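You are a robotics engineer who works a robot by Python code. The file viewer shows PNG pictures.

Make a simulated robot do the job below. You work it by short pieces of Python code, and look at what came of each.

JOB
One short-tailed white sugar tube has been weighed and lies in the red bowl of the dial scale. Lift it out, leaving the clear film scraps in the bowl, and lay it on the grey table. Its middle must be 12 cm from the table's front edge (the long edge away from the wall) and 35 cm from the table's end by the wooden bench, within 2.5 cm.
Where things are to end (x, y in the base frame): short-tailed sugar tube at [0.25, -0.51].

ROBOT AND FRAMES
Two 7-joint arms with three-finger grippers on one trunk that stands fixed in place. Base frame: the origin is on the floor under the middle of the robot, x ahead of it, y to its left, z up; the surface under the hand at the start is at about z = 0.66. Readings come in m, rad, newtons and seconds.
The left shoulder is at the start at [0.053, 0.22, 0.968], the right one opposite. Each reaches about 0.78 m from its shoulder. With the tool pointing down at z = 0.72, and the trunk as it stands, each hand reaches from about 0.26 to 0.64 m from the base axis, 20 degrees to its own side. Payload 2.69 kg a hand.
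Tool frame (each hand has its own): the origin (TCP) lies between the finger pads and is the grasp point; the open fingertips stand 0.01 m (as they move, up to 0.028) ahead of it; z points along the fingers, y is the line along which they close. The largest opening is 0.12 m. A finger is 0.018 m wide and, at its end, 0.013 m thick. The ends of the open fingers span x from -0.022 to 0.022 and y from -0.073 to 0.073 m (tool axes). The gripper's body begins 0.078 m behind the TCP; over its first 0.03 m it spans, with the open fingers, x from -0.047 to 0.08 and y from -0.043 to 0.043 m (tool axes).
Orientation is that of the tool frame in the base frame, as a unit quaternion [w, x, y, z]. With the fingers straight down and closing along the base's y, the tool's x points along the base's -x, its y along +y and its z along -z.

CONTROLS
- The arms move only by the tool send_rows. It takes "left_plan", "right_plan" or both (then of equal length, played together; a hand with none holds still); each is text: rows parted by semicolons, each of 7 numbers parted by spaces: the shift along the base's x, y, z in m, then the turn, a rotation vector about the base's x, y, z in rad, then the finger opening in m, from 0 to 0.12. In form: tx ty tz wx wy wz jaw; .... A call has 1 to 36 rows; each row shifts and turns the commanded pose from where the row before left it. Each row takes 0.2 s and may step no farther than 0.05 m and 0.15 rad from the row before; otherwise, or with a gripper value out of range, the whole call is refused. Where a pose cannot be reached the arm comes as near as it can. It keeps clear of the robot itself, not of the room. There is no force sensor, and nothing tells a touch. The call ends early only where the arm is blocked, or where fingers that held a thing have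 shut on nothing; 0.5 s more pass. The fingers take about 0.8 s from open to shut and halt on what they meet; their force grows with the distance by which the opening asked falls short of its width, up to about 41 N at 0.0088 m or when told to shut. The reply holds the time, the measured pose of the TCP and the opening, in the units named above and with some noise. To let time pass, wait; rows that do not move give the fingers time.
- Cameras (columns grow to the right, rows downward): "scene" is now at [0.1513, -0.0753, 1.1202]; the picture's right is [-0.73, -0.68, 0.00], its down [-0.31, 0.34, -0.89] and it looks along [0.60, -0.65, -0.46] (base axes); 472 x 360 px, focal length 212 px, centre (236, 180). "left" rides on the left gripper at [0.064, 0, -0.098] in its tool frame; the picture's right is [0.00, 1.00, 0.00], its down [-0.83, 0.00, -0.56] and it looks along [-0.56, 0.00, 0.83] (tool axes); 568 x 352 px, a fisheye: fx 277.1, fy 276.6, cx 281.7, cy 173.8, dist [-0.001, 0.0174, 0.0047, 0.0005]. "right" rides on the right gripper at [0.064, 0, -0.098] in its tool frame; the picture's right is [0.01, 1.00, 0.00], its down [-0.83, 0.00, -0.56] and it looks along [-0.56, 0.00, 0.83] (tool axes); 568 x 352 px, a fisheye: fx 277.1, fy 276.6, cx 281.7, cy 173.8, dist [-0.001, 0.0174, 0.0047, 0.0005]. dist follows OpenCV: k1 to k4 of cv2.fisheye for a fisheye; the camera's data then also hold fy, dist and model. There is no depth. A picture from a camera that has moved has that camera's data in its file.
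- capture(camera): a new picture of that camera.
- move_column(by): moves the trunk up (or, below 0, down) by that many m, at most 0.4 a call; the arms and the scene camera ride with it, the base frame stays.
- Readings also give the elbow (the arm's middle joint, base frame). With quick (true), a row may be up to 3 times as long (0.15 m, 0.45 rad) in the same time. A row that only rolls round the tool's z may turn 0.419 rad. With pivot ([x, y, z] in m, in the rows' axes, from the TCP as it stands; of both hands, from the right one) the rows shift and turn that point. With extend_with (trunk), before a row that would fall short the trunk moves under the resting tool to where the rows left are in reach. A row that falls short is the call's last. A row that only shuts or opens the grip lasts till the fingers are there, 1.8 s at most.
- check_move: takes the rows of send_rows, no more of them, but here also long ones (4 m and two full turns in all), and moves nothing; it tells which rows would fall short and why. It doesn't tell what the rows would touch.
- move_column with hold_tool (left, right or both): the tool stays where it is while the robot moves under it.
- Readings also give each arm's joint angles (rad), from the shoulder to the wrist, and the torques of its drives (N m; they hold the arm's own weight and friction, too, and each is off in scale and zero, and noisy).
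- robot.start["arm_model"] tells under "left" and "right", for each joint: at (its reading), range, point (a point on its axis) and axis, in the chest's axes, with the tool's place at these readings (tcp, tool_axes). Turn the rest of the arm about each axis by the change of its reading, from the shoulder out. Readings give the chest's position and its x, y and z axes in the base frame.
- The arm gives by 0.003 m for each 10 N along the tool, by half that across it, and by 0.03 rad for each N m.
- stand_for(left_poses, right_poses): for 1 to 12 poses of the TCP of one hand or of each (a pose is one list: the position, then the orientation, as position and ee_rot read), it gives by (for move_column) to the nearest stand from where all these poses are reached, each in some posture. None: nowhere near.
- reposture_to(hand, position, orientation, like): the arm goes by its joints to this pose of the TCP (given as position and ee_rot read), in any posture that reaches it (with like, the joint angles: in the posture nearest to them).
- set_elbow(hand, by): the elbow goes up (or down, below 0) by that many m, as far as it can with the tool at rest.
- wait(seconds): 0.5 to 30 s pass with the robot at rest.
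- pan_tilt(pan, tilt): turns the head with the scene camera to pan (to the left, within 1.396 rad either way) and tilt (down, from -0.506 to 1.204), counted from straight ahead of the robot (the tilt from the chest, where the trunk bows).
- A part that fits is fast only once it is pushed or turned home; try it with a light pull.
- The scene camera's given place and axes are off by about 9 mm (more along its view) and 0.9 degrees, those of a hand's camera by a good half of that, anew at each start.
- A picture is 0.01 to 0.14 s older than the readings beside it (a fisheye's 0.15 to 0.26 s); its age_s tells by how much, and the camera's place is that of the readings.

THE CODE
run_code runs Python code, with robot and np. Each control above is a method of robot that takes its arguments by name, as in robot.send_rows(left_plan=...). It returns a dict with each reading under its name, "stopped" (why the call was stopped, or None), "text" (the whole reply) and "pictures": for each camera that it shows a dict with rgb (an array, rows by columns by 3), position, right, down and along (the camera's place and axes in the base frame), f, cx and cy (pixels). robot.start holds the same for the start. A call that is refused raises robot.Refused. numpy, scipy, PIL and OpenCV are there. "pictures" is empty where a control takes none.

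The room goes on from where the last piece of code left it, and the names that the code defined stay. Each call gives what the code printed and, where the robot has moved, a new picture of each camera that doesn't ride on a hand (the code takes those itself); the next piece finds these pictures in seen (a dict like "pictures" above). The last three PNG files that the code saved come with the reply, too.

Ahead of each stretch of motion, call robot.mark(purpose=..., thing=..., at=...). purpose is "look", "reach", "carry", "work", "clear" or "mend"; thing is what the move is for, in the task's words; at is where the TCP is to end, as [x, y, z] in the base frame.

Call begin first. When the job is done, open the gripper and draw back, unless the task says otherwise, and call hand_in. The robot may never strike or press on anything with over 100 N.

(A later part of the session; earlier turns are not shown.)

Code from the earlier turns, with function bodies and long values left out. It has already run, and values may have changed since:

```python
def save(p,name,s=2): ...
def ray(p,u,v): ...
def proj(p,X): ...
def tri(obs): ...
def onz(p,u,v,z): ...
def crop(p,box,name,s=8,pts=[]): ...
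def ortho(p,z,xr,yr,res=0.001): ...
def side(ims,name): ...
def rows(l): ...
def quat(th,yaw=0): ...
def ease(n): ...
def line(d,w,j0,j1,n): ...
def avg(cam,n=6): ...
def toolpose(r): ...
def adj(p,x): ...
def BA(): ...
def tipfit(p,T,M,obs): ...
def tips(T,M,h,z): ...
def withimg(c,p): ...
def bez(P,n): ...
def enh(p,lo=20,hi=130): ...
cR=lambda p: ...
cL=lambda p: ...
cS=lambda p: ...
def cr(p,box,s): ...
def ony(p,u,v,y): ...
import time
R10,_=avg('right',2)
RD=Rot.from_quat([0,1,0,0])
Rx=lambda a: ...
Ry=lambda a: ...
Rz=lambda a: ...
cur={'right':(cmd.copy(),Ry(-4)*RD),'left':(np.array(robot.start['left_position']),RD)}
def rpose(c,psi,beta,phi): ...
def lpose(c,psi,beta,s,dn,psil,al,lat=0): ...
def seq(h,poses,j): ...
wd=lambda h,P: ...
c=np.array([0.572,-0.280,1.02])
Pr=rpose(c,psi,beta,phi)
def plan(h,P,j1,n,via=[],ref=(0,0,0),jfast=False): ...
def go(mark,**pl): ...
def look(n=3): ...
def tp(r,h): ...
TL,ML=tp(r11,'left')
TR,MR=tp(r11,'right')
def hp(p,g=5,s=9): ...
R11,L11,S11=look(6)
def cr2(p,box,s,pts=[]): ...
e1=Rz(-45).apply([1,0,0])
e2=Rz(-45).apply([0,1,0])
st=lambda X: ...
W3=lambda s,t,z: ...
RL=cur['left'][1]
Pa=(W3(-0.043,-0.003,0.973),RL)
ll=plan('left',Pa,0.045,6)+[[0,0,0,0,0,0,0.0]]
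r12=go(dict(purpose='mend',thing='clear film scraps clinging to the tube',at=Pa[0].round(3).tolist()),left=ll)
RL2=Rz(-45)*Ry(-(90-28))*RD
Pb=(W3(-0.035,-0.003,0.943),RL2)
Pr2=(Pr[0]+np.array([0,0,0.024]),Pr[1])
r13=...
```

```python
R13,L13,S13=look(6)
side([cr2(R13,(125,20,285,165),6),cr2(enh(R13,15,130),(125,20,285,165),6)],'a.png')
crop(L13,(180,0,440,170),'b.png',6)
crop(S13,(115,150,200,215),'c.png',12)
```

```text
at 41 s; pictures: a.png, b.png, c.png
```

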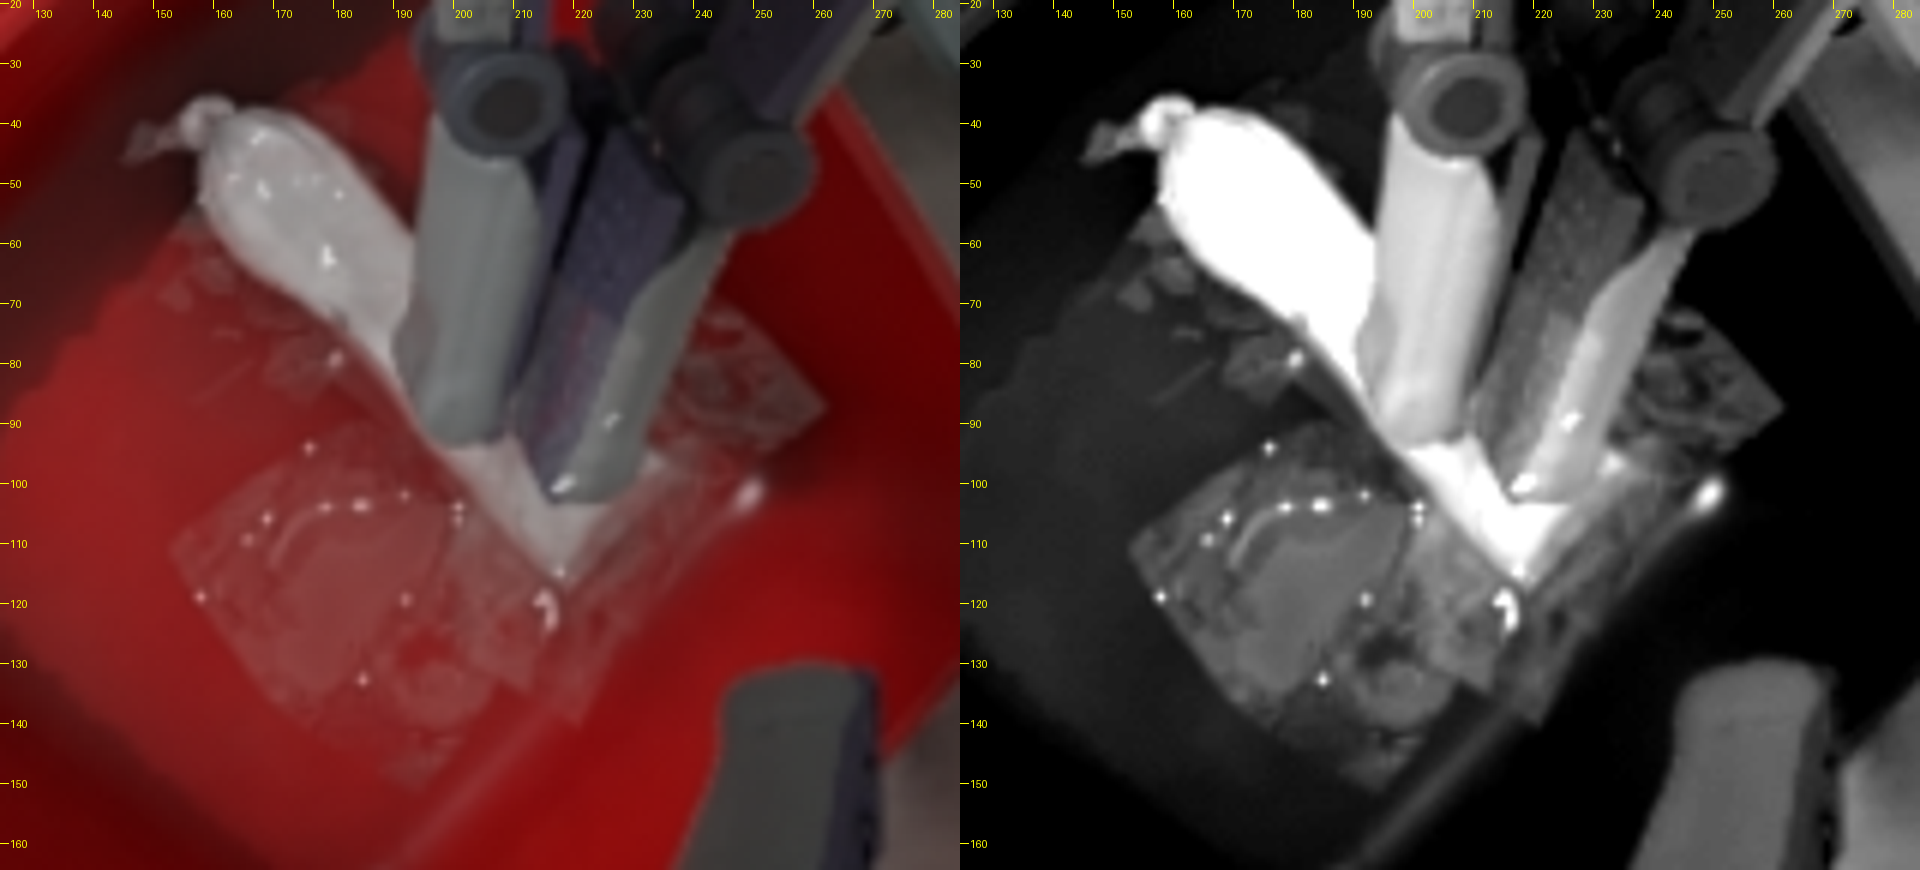

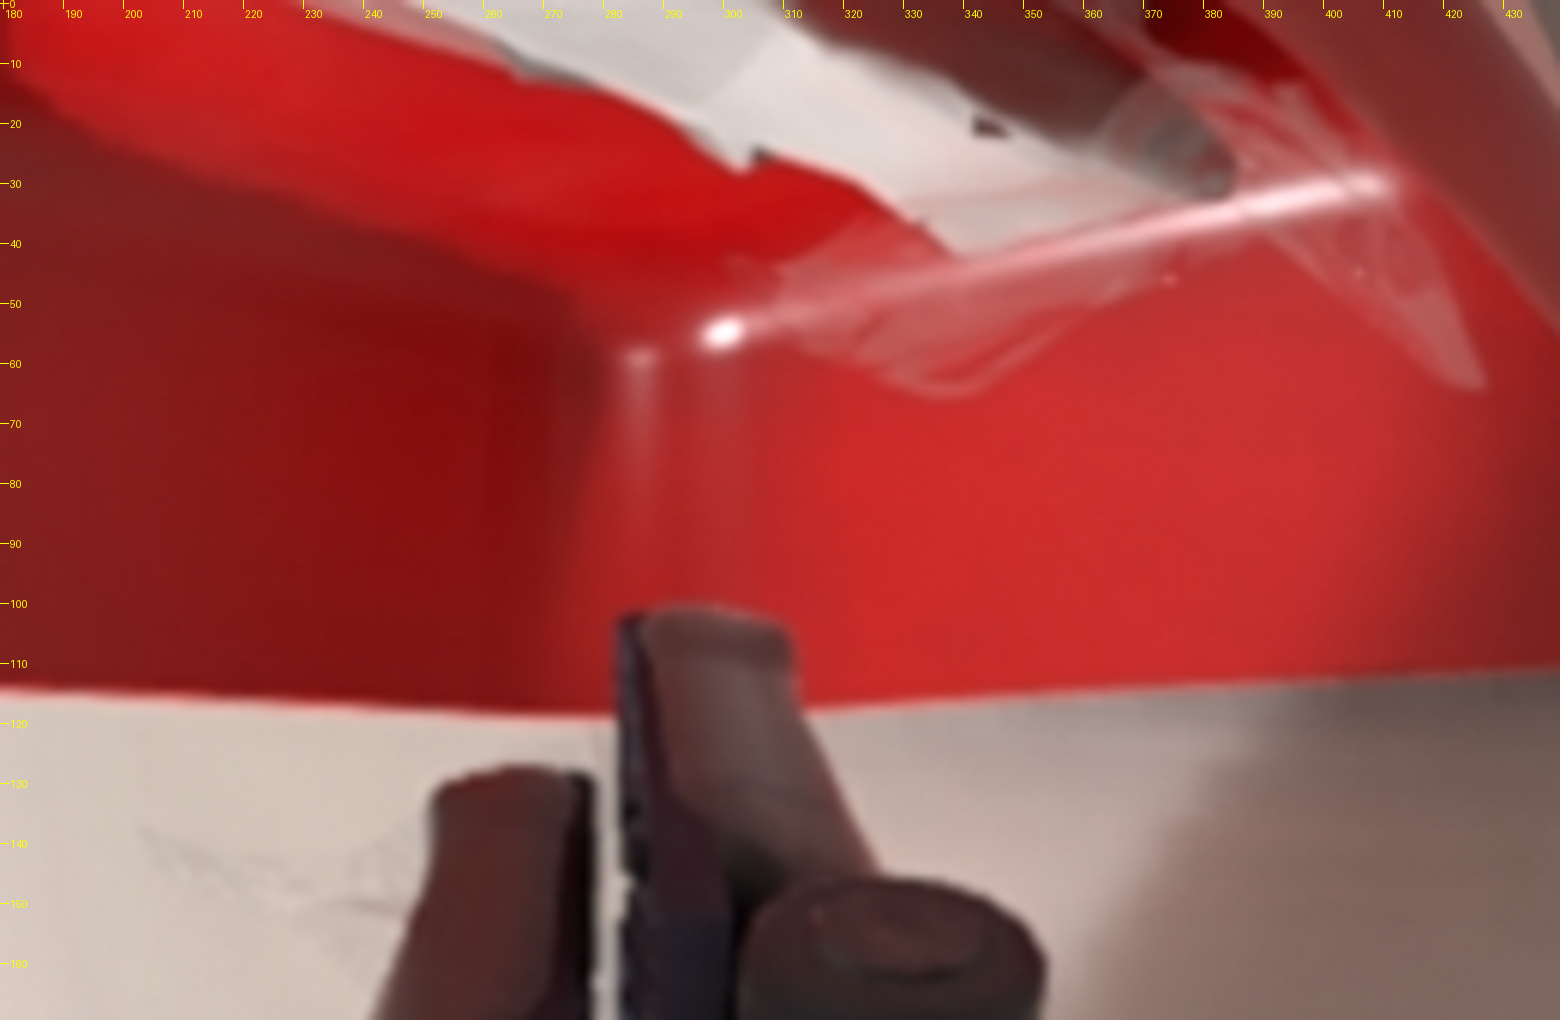

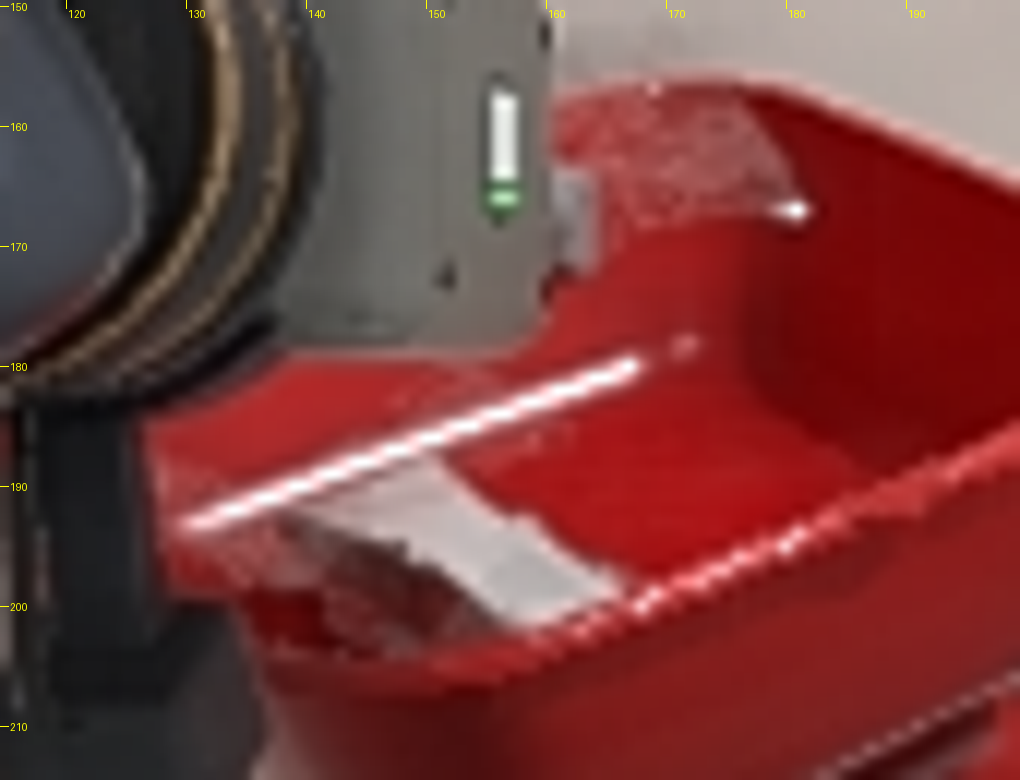

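```python
R14,L14,S14=look(2)
side([ortho(enh(p,15,130),0.85,(0.46,0.70),(-0.40,-0.18),0.0004) for p in (R13,R14)]+[ortho(enh(S14,15,160),0.85,(0.46,0.70),(-0.40,-0.18),0.0004)],'a.png')
print('B corner',tri([(R13,152.5,111),(L13,203,138),(S13,181,167)]))
print('seam',tri([(R13,218,117),(L13,339,43),(S13,150,187)]),tri([(R13,235,96),(L13,384,32)]))
print('A corner',tri([(R13,262,87.5),(L13,427,64)]))
crop(L14,(180,0,440,170),'b.png',5)
```

```text
B corner (array([ 0.5454, -0.3169,  0.9271]), [array([ 1.5, -1.2]), array([-0. , -2.4]), array([ 0.6, -0.7])])
seam (array([ 0.6276, -0.2744,  0.8606]), [array([ 0.5, -0.5]), array([ 2.4, -0.8]), array([ 1. , -0.4])]) (array([ 0.6252, -0.2421,  0.8603]), [array([ 1.4, -0.1]), array([-2.5, -1.1])])
A corner (array([ 0.6291, -0.2169,  0.8844]), [array([ 1.3, -0.3]), array([-2.2, -1.1])])
at 43 s; pictures: a.png, b.png
```

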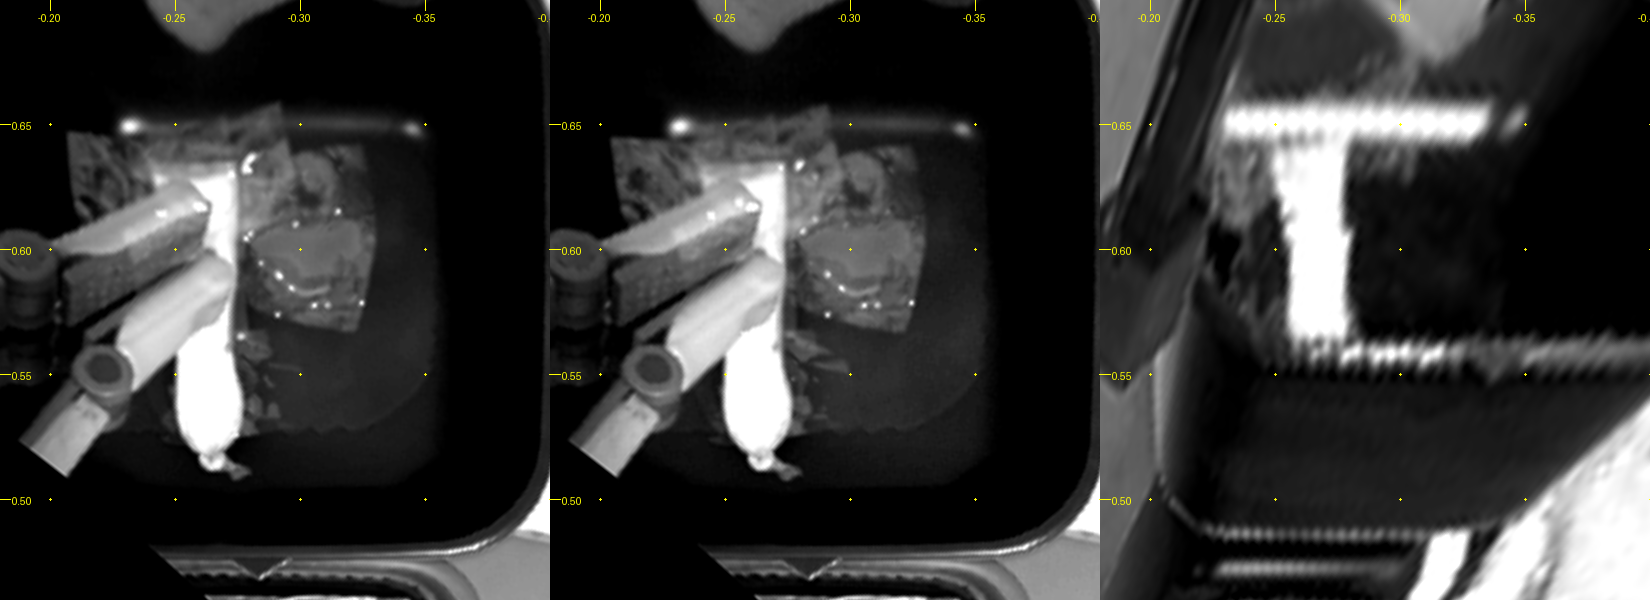

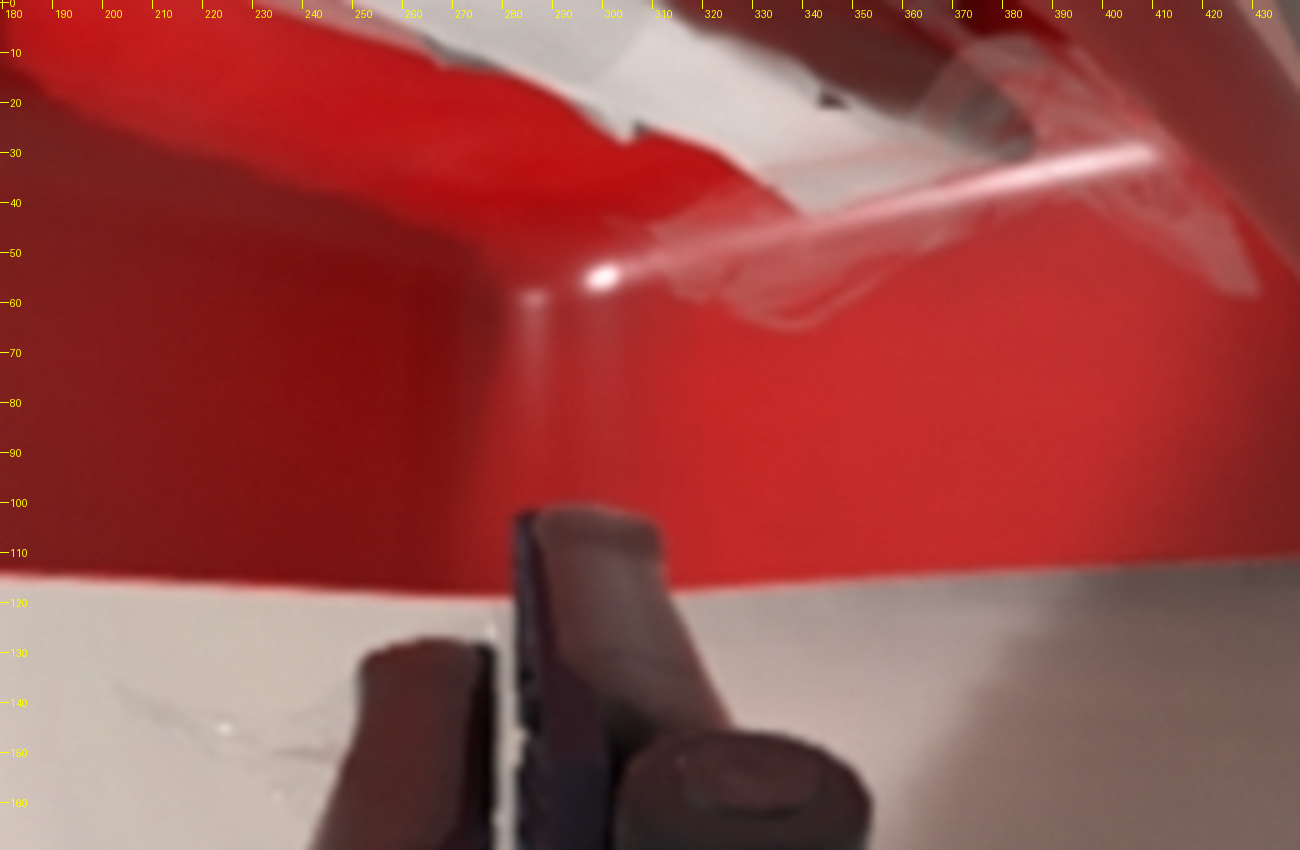

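```python
RL3=Rz(-45)*Ry(-(90-40))*RD
Pd=(np.array([0.556,-0.290,0.925]),RL3)
print(wd('left',Pd),[(Pd[0]+RL3.apply(p)).round(3) for p in ([0.085,0,-0.11],[0.03,-0.043,-0.078],[0.03,0.043,-0.078],[0.022,0,0.028])])
r15=go(dict(purpose='mend',thing='clear film scrap, back into the red bowl',at=Pd[0].round(3).tolist()),left=plan('left',Pd,0,5)+[[0,0,0,0,0,0,0.04]])
if r15:
    R15,L15,S15=look(); save(R15,'a.png',2); save(L15,'b.png',2); crop(S15,(100,120,220,220),'c.png',8)
```

```text
0.5559115844787804 [array([ 0.458, -0.192,  0.931]), array([ 0.47 , -0.265,  0.952]), array([ 0.531, -0.204,  0.952]), array([ 0.561, -0.295,  0.89 ])]
left hand would fall short: row 3, 4 (row 3: the arm would meet the robot's body; short by 0.005 m and 0.017 rad; no clear posture reaches the last pose from here; it does with the tool turned by [-0.192, -0.192, 0.0] rad about the base axes; with extend_with the robot looks for a place from which the rows are in reach)
at 45 s; pictures: scene
```

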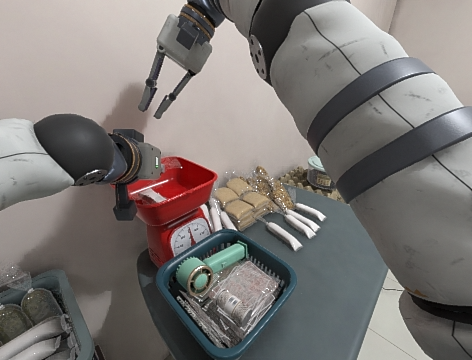

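```python
for P,ps,a in [([0.553,-0.285,0.935],-52,33),([0.556,-0.28,0.935],-50,33),([0.56,-0.282,0.935],-55,33),([0.55,-0.275,0.935],-48,32)]:
    Q=Rz(ps)*Ry(-(90-a))*RD; Pd=(np.array(P),Q)
    print(P,ps,a,round(wd('left',Pd),3),(Pd[0]+Q.apply([0.085,0,-0.11])).round(3),robot.check_move(left_plan=rows(plan('left',Pd,0,4)))['text'])
```

```text
[0.553, -0.285, 0.935] -52 33 0.534 [ 0.468 -0.176  0.924] every row is in reach
[0.556, -0.28, 0.935] -50 33 0.532 [ 0.467 -0.174  0.924] every row is in reach
[0.56, -0.282, 0.935] -55 33 0.539 [ 0.481 -0.169  0.924] every row is in reach
[0.55, -0.275, 0.935] -48 32 0.521 [ 0.457 -0.172  0.921] every row is in reach
at 47 s; pictures: scene
```

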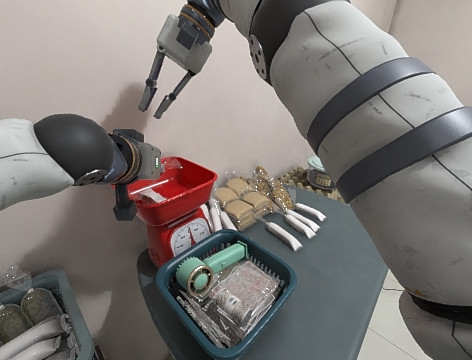

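```python
Pd=(np.array([0.555,-0.284,0.937]),Rz(-52)*Ry(-(90-33))*RD)
r15=go(dict(purpose='mend',thing='clear film scrap, back into the red bowl',at=Pd[0].round(3).tolist()),left=plan('left',Pd,0,4)+[[0,0,0,0,0,0,0.04]])
if r15:
    R15,L15,S15=look(); save(R15,'a.png',2); save(L15,'b.png',2); crop(S15,(100,120,220,220),'c.png',8)
```

```text
every row is in reach
left [ 0.555 -0.284  0.937] [0.5553, -0.2833, 0.9372] [0.428, 0.386, 0.79, -0.209] 0.0402 [2.295, -0.335, 1.524, 0.827, -1.648, -0.686, 0.41]
right [ 0.5645 -0.2928  1.0653] [0.5643, -0.2923, 1.0657] [0.067, 0.285, 0.91, 0.292] 0.0159 [2.789, 0.188, -0.691, 0.48, 1.025, -1.794, 0.279]
stopped None 51.3 [0.0348, 0.0003, 0.9755]
at 52 s; pictures: scene, a.png, b.png, c.png
```

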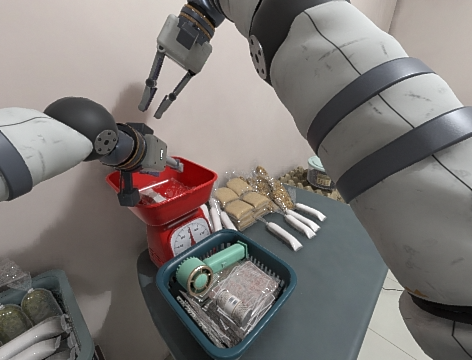

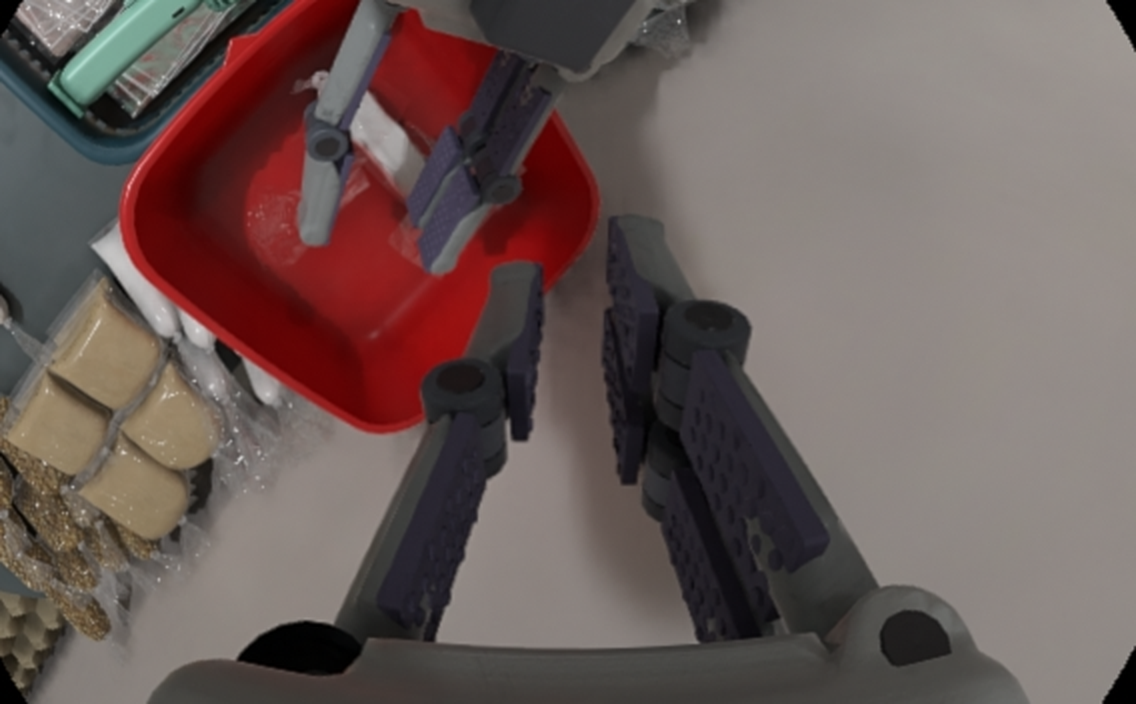

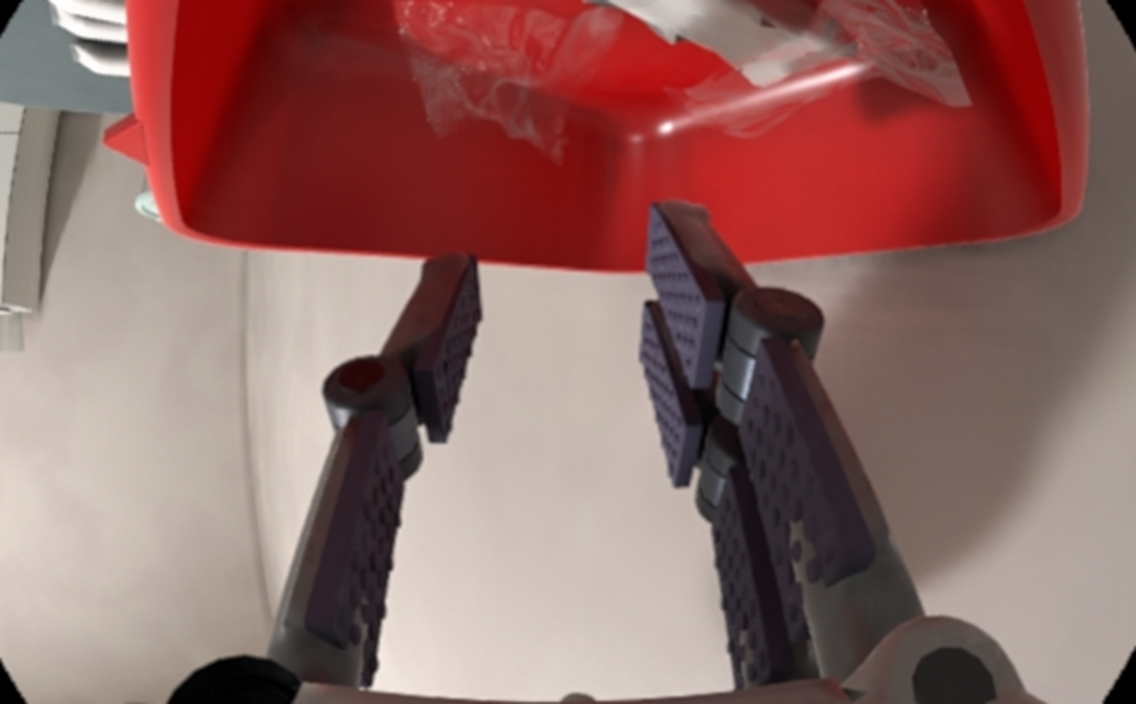

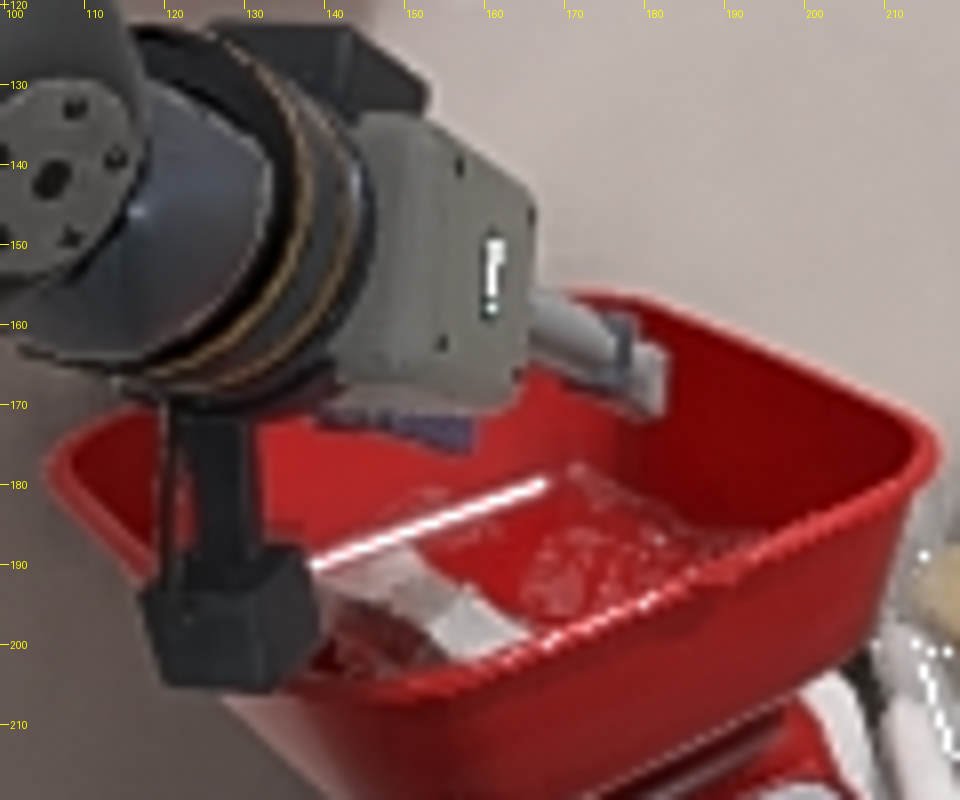

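```python
Ps=(W3(-0.18,0.005,0.985),Rz(-45)*Ry(-(90-33))*RD)
Pu=(np.array([0.56,-0.263,0.96]),Ry(-5)*RD)
hold=lambda j,n:[[0,0,0,0,0,0,j]]*n
ll=plan('left',Ps,0.04,9,via=[W3(-0.04,0,0.975)])+hold(0.04,4); lr=hold(0.0165,3)+plan('right',Pu,0.05,10)
r16=go(dict(purpose='mend',thing='short-tailed sugar tube',at=Pu[0].round(3).tolist()),left=ll,right=lr)
if r16:
    R16,L16,S16=look(); crop(R16,(150,0,400,200),'a.png',5); crop(L16,(160,0,430,150),'b.png',5); crop(S16,(100,120,220,220),'c.png',8)
```

```text
every row is in reach
left [ 0.4483 -0.1492  0.985 ] [0.4486, -0.149, 0.9853] [0.44, 0.338, 0.811, -0.183] 0.0402 [2.588, 0.204, 1.504, 1.852, -1.939, -0.897, 1.185]
right [ 0.56  -0.263  0.96 ] [0.5597, -0.2622, 0.9583] [0.042, -0.001, 0.999, 0.0] 0.0493 [2.728, -0.225, -0.817, 0.853, 0.757, -1.578, -0.401]
stopped None 56.8 [0.0347, 0.0003, 0.9758]
at 57 s; pictures: scene, a.png, b.png, c.png
```

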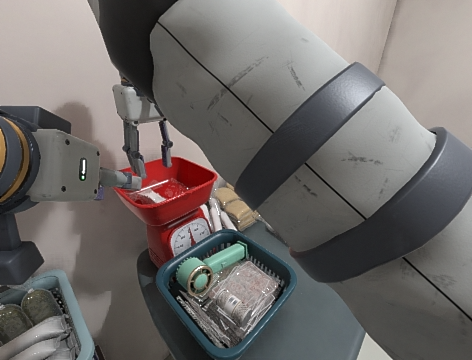

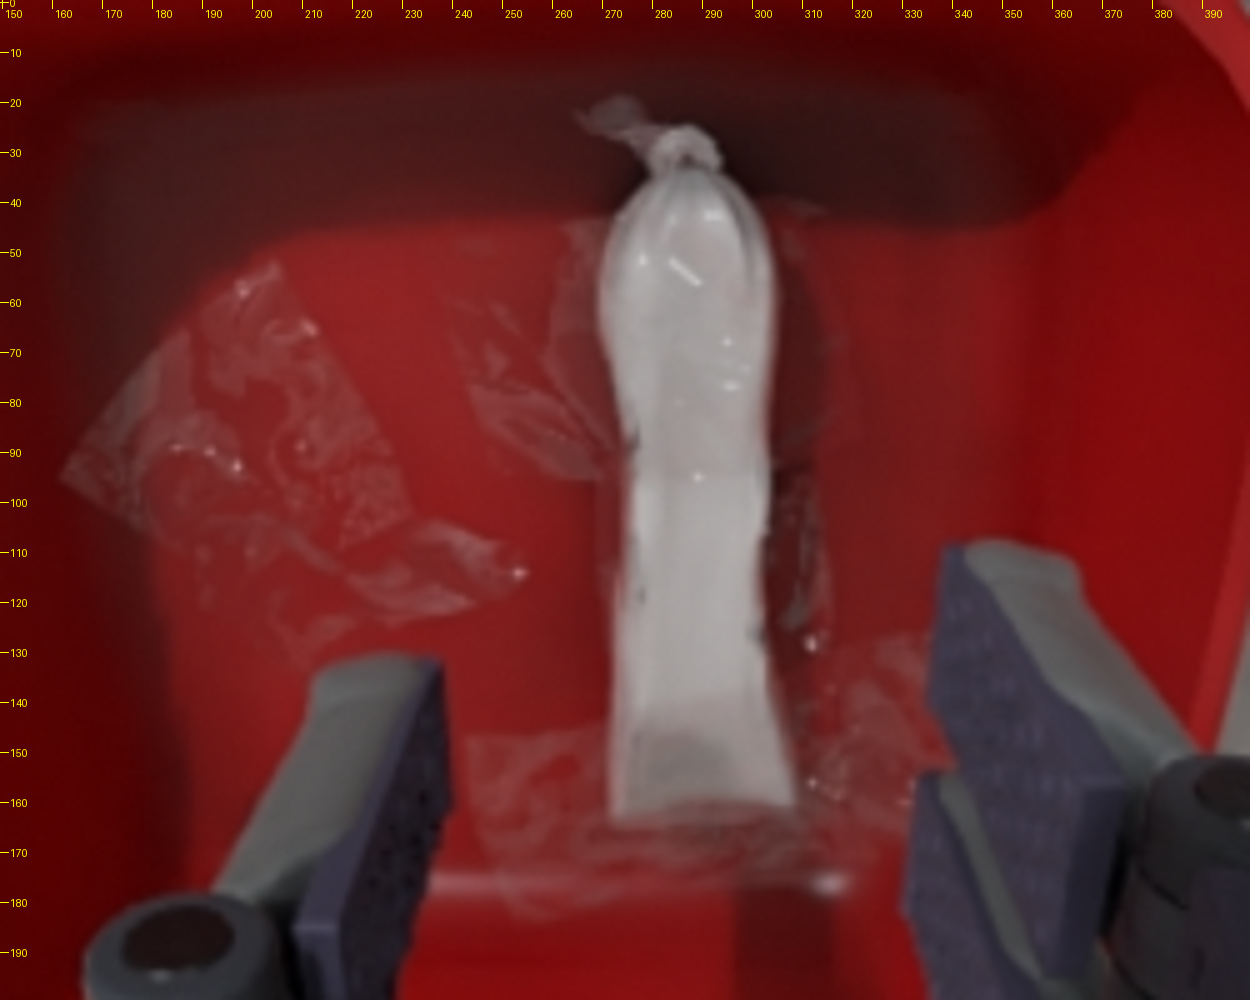

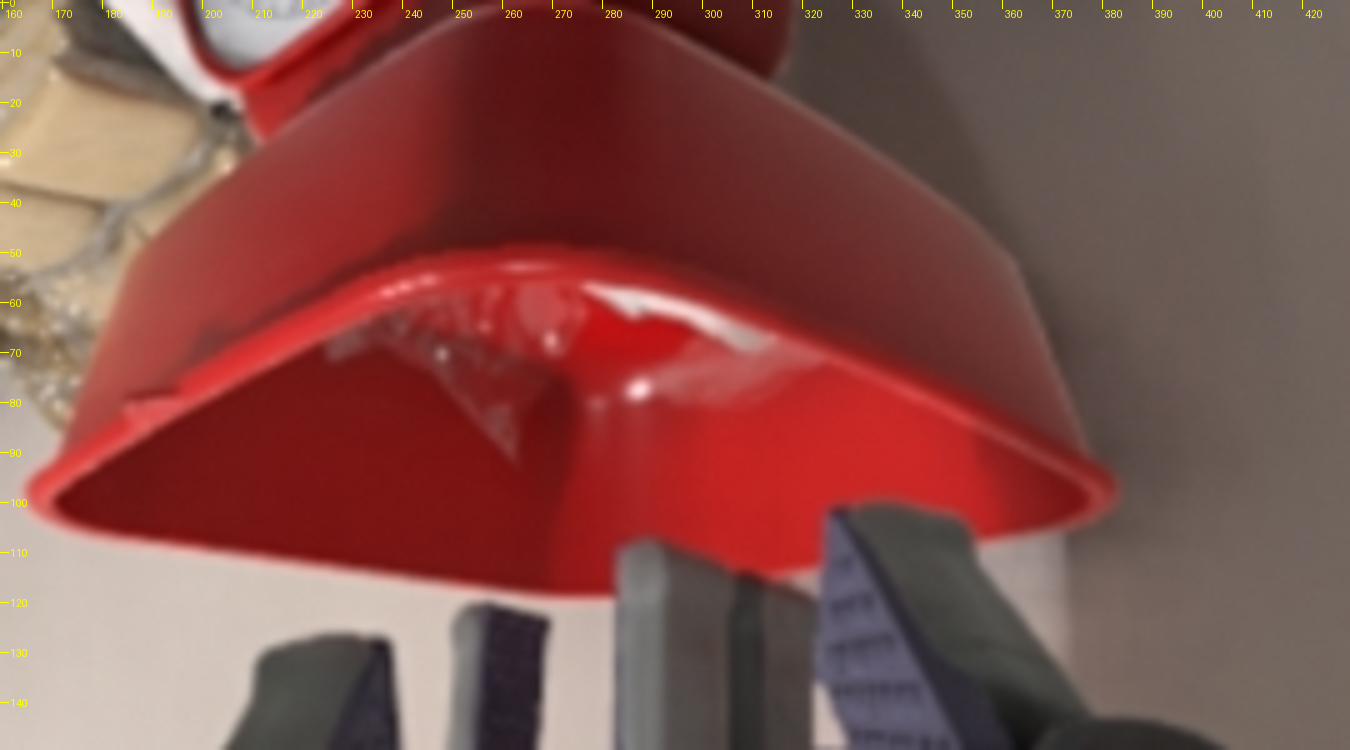

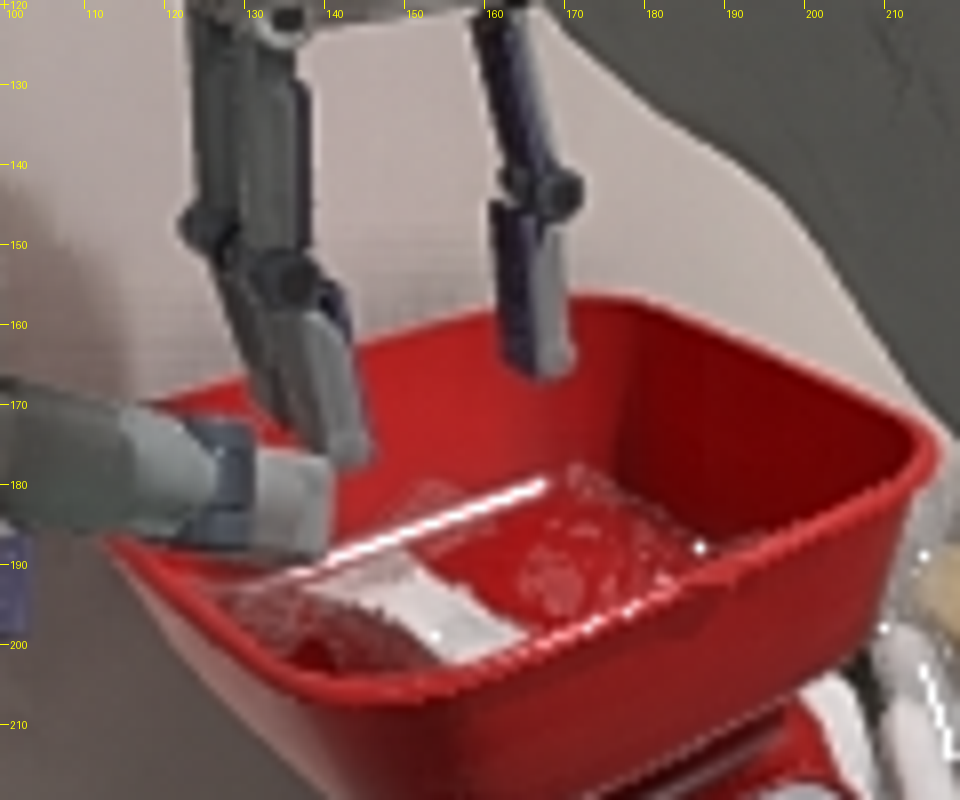

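```python
R16,L16,S16=look(5)
crop(enh(R16,10,70),(150,10,370,200),'a.png',6)
side([ortho(enh(p,10,80),0.845,(0.48,0.68),(-0.39,-0.19),0.0003) for p in (cR(R10),R16)],'b.png')
crop(enh(S16,5,130),(115,170,200,212),'c.png',14)
```

```text
at 60 s; pictures: a.png, b.png, c.png
```

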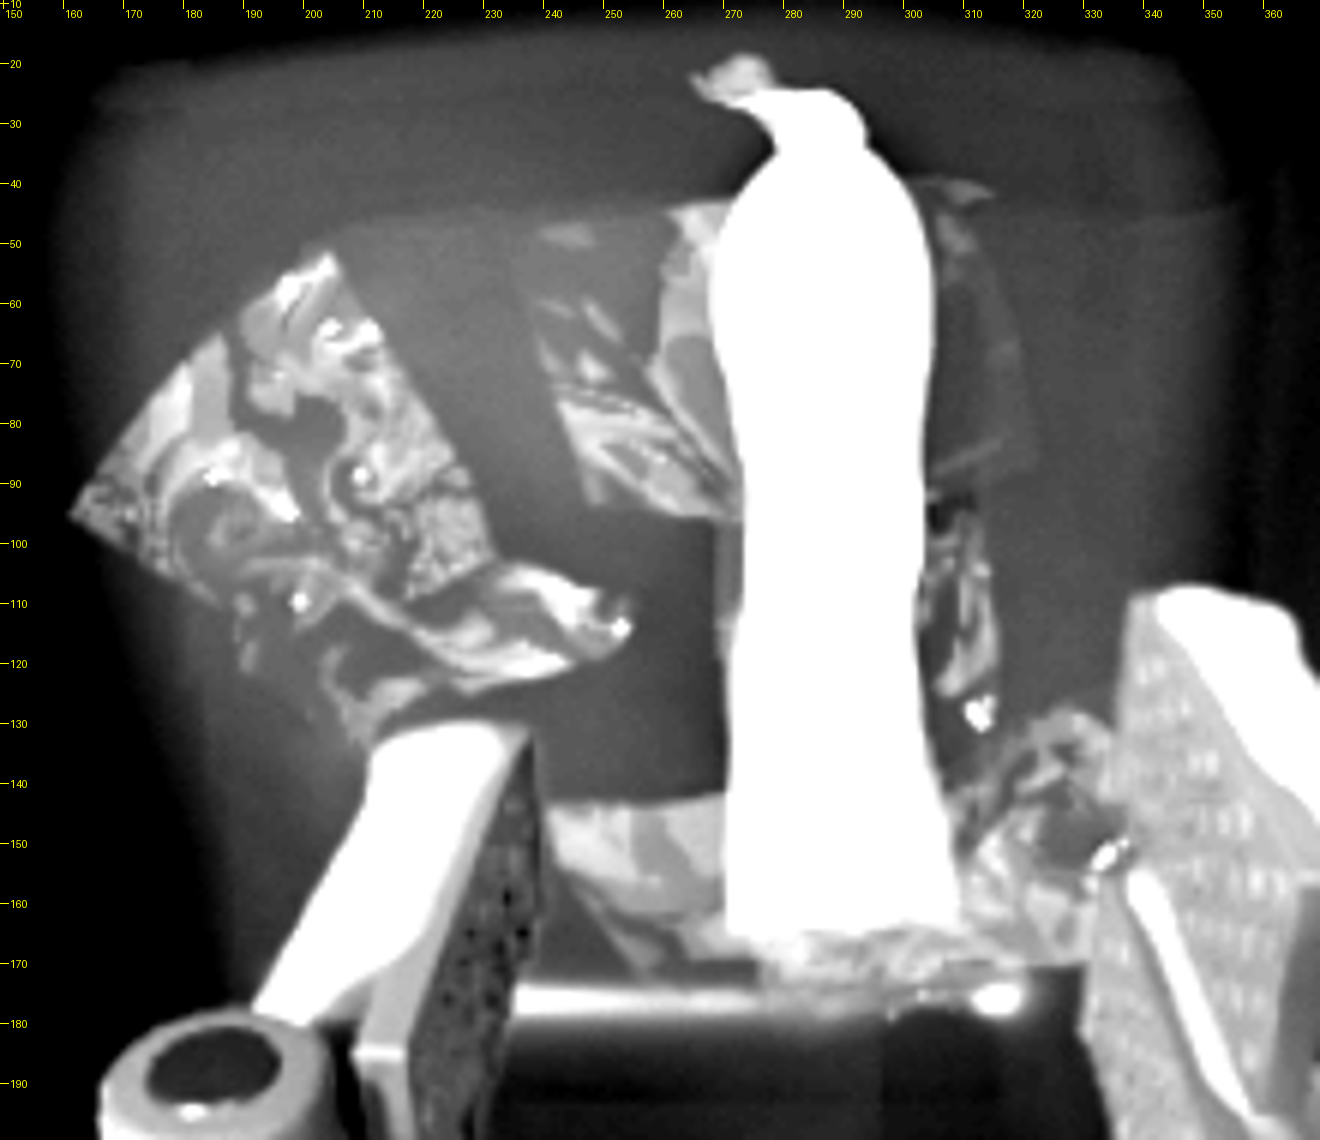

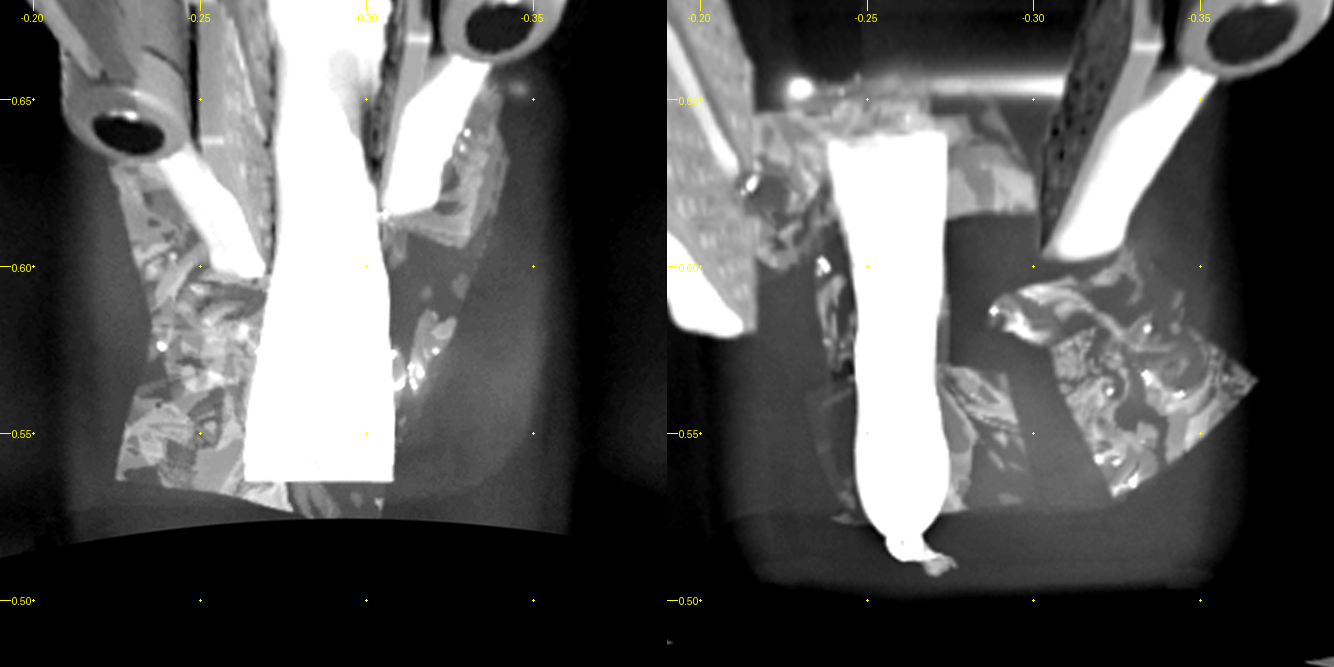

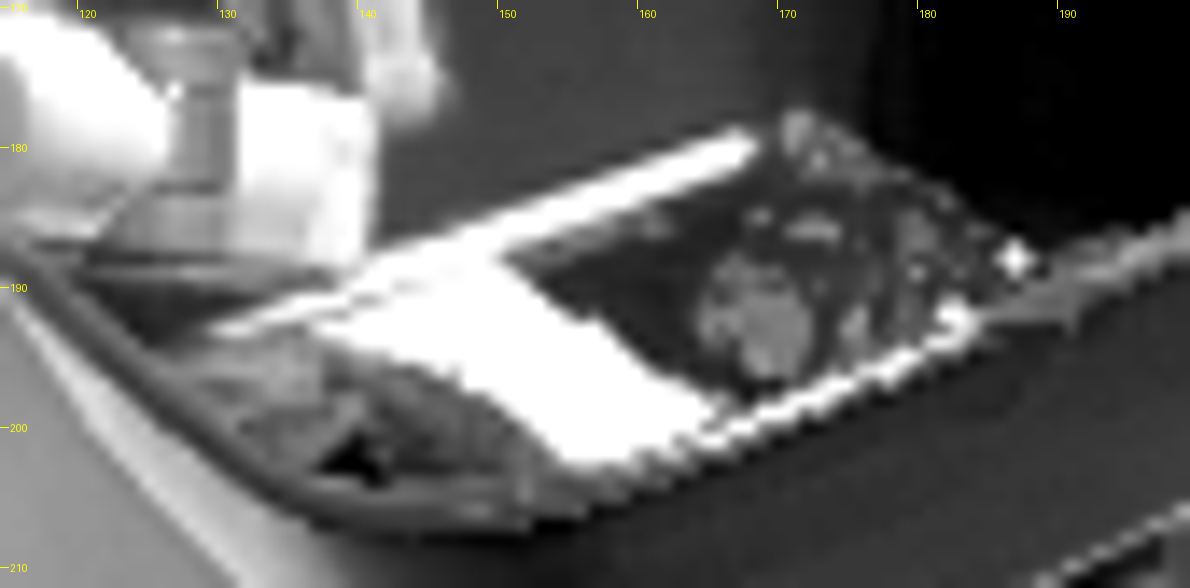

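```python
ims=[]
for i in range(3):
    p=cR(robot.capture(camera='right')['pictures']['right']); ims.append(p); time.sleep(0.6)
side([cr2(enh(p,10,80),(225,10,345,200),5) for p in ims],'a.png')
side([cr2(enh(p,110,200),(255,15,320,180),7) for p in (R16,ims[-1])]+[cr2(ims[-1],(255,15,320,180),7)],'b.png')
R17,L17,S17=look(3)
side([cr2(L17,(220,45,340,105),8),cr2(S17,(115,170,200,212),11)],'c.png')
```

```text
at 65 s; pictures: a.png, b.png, c.png
```

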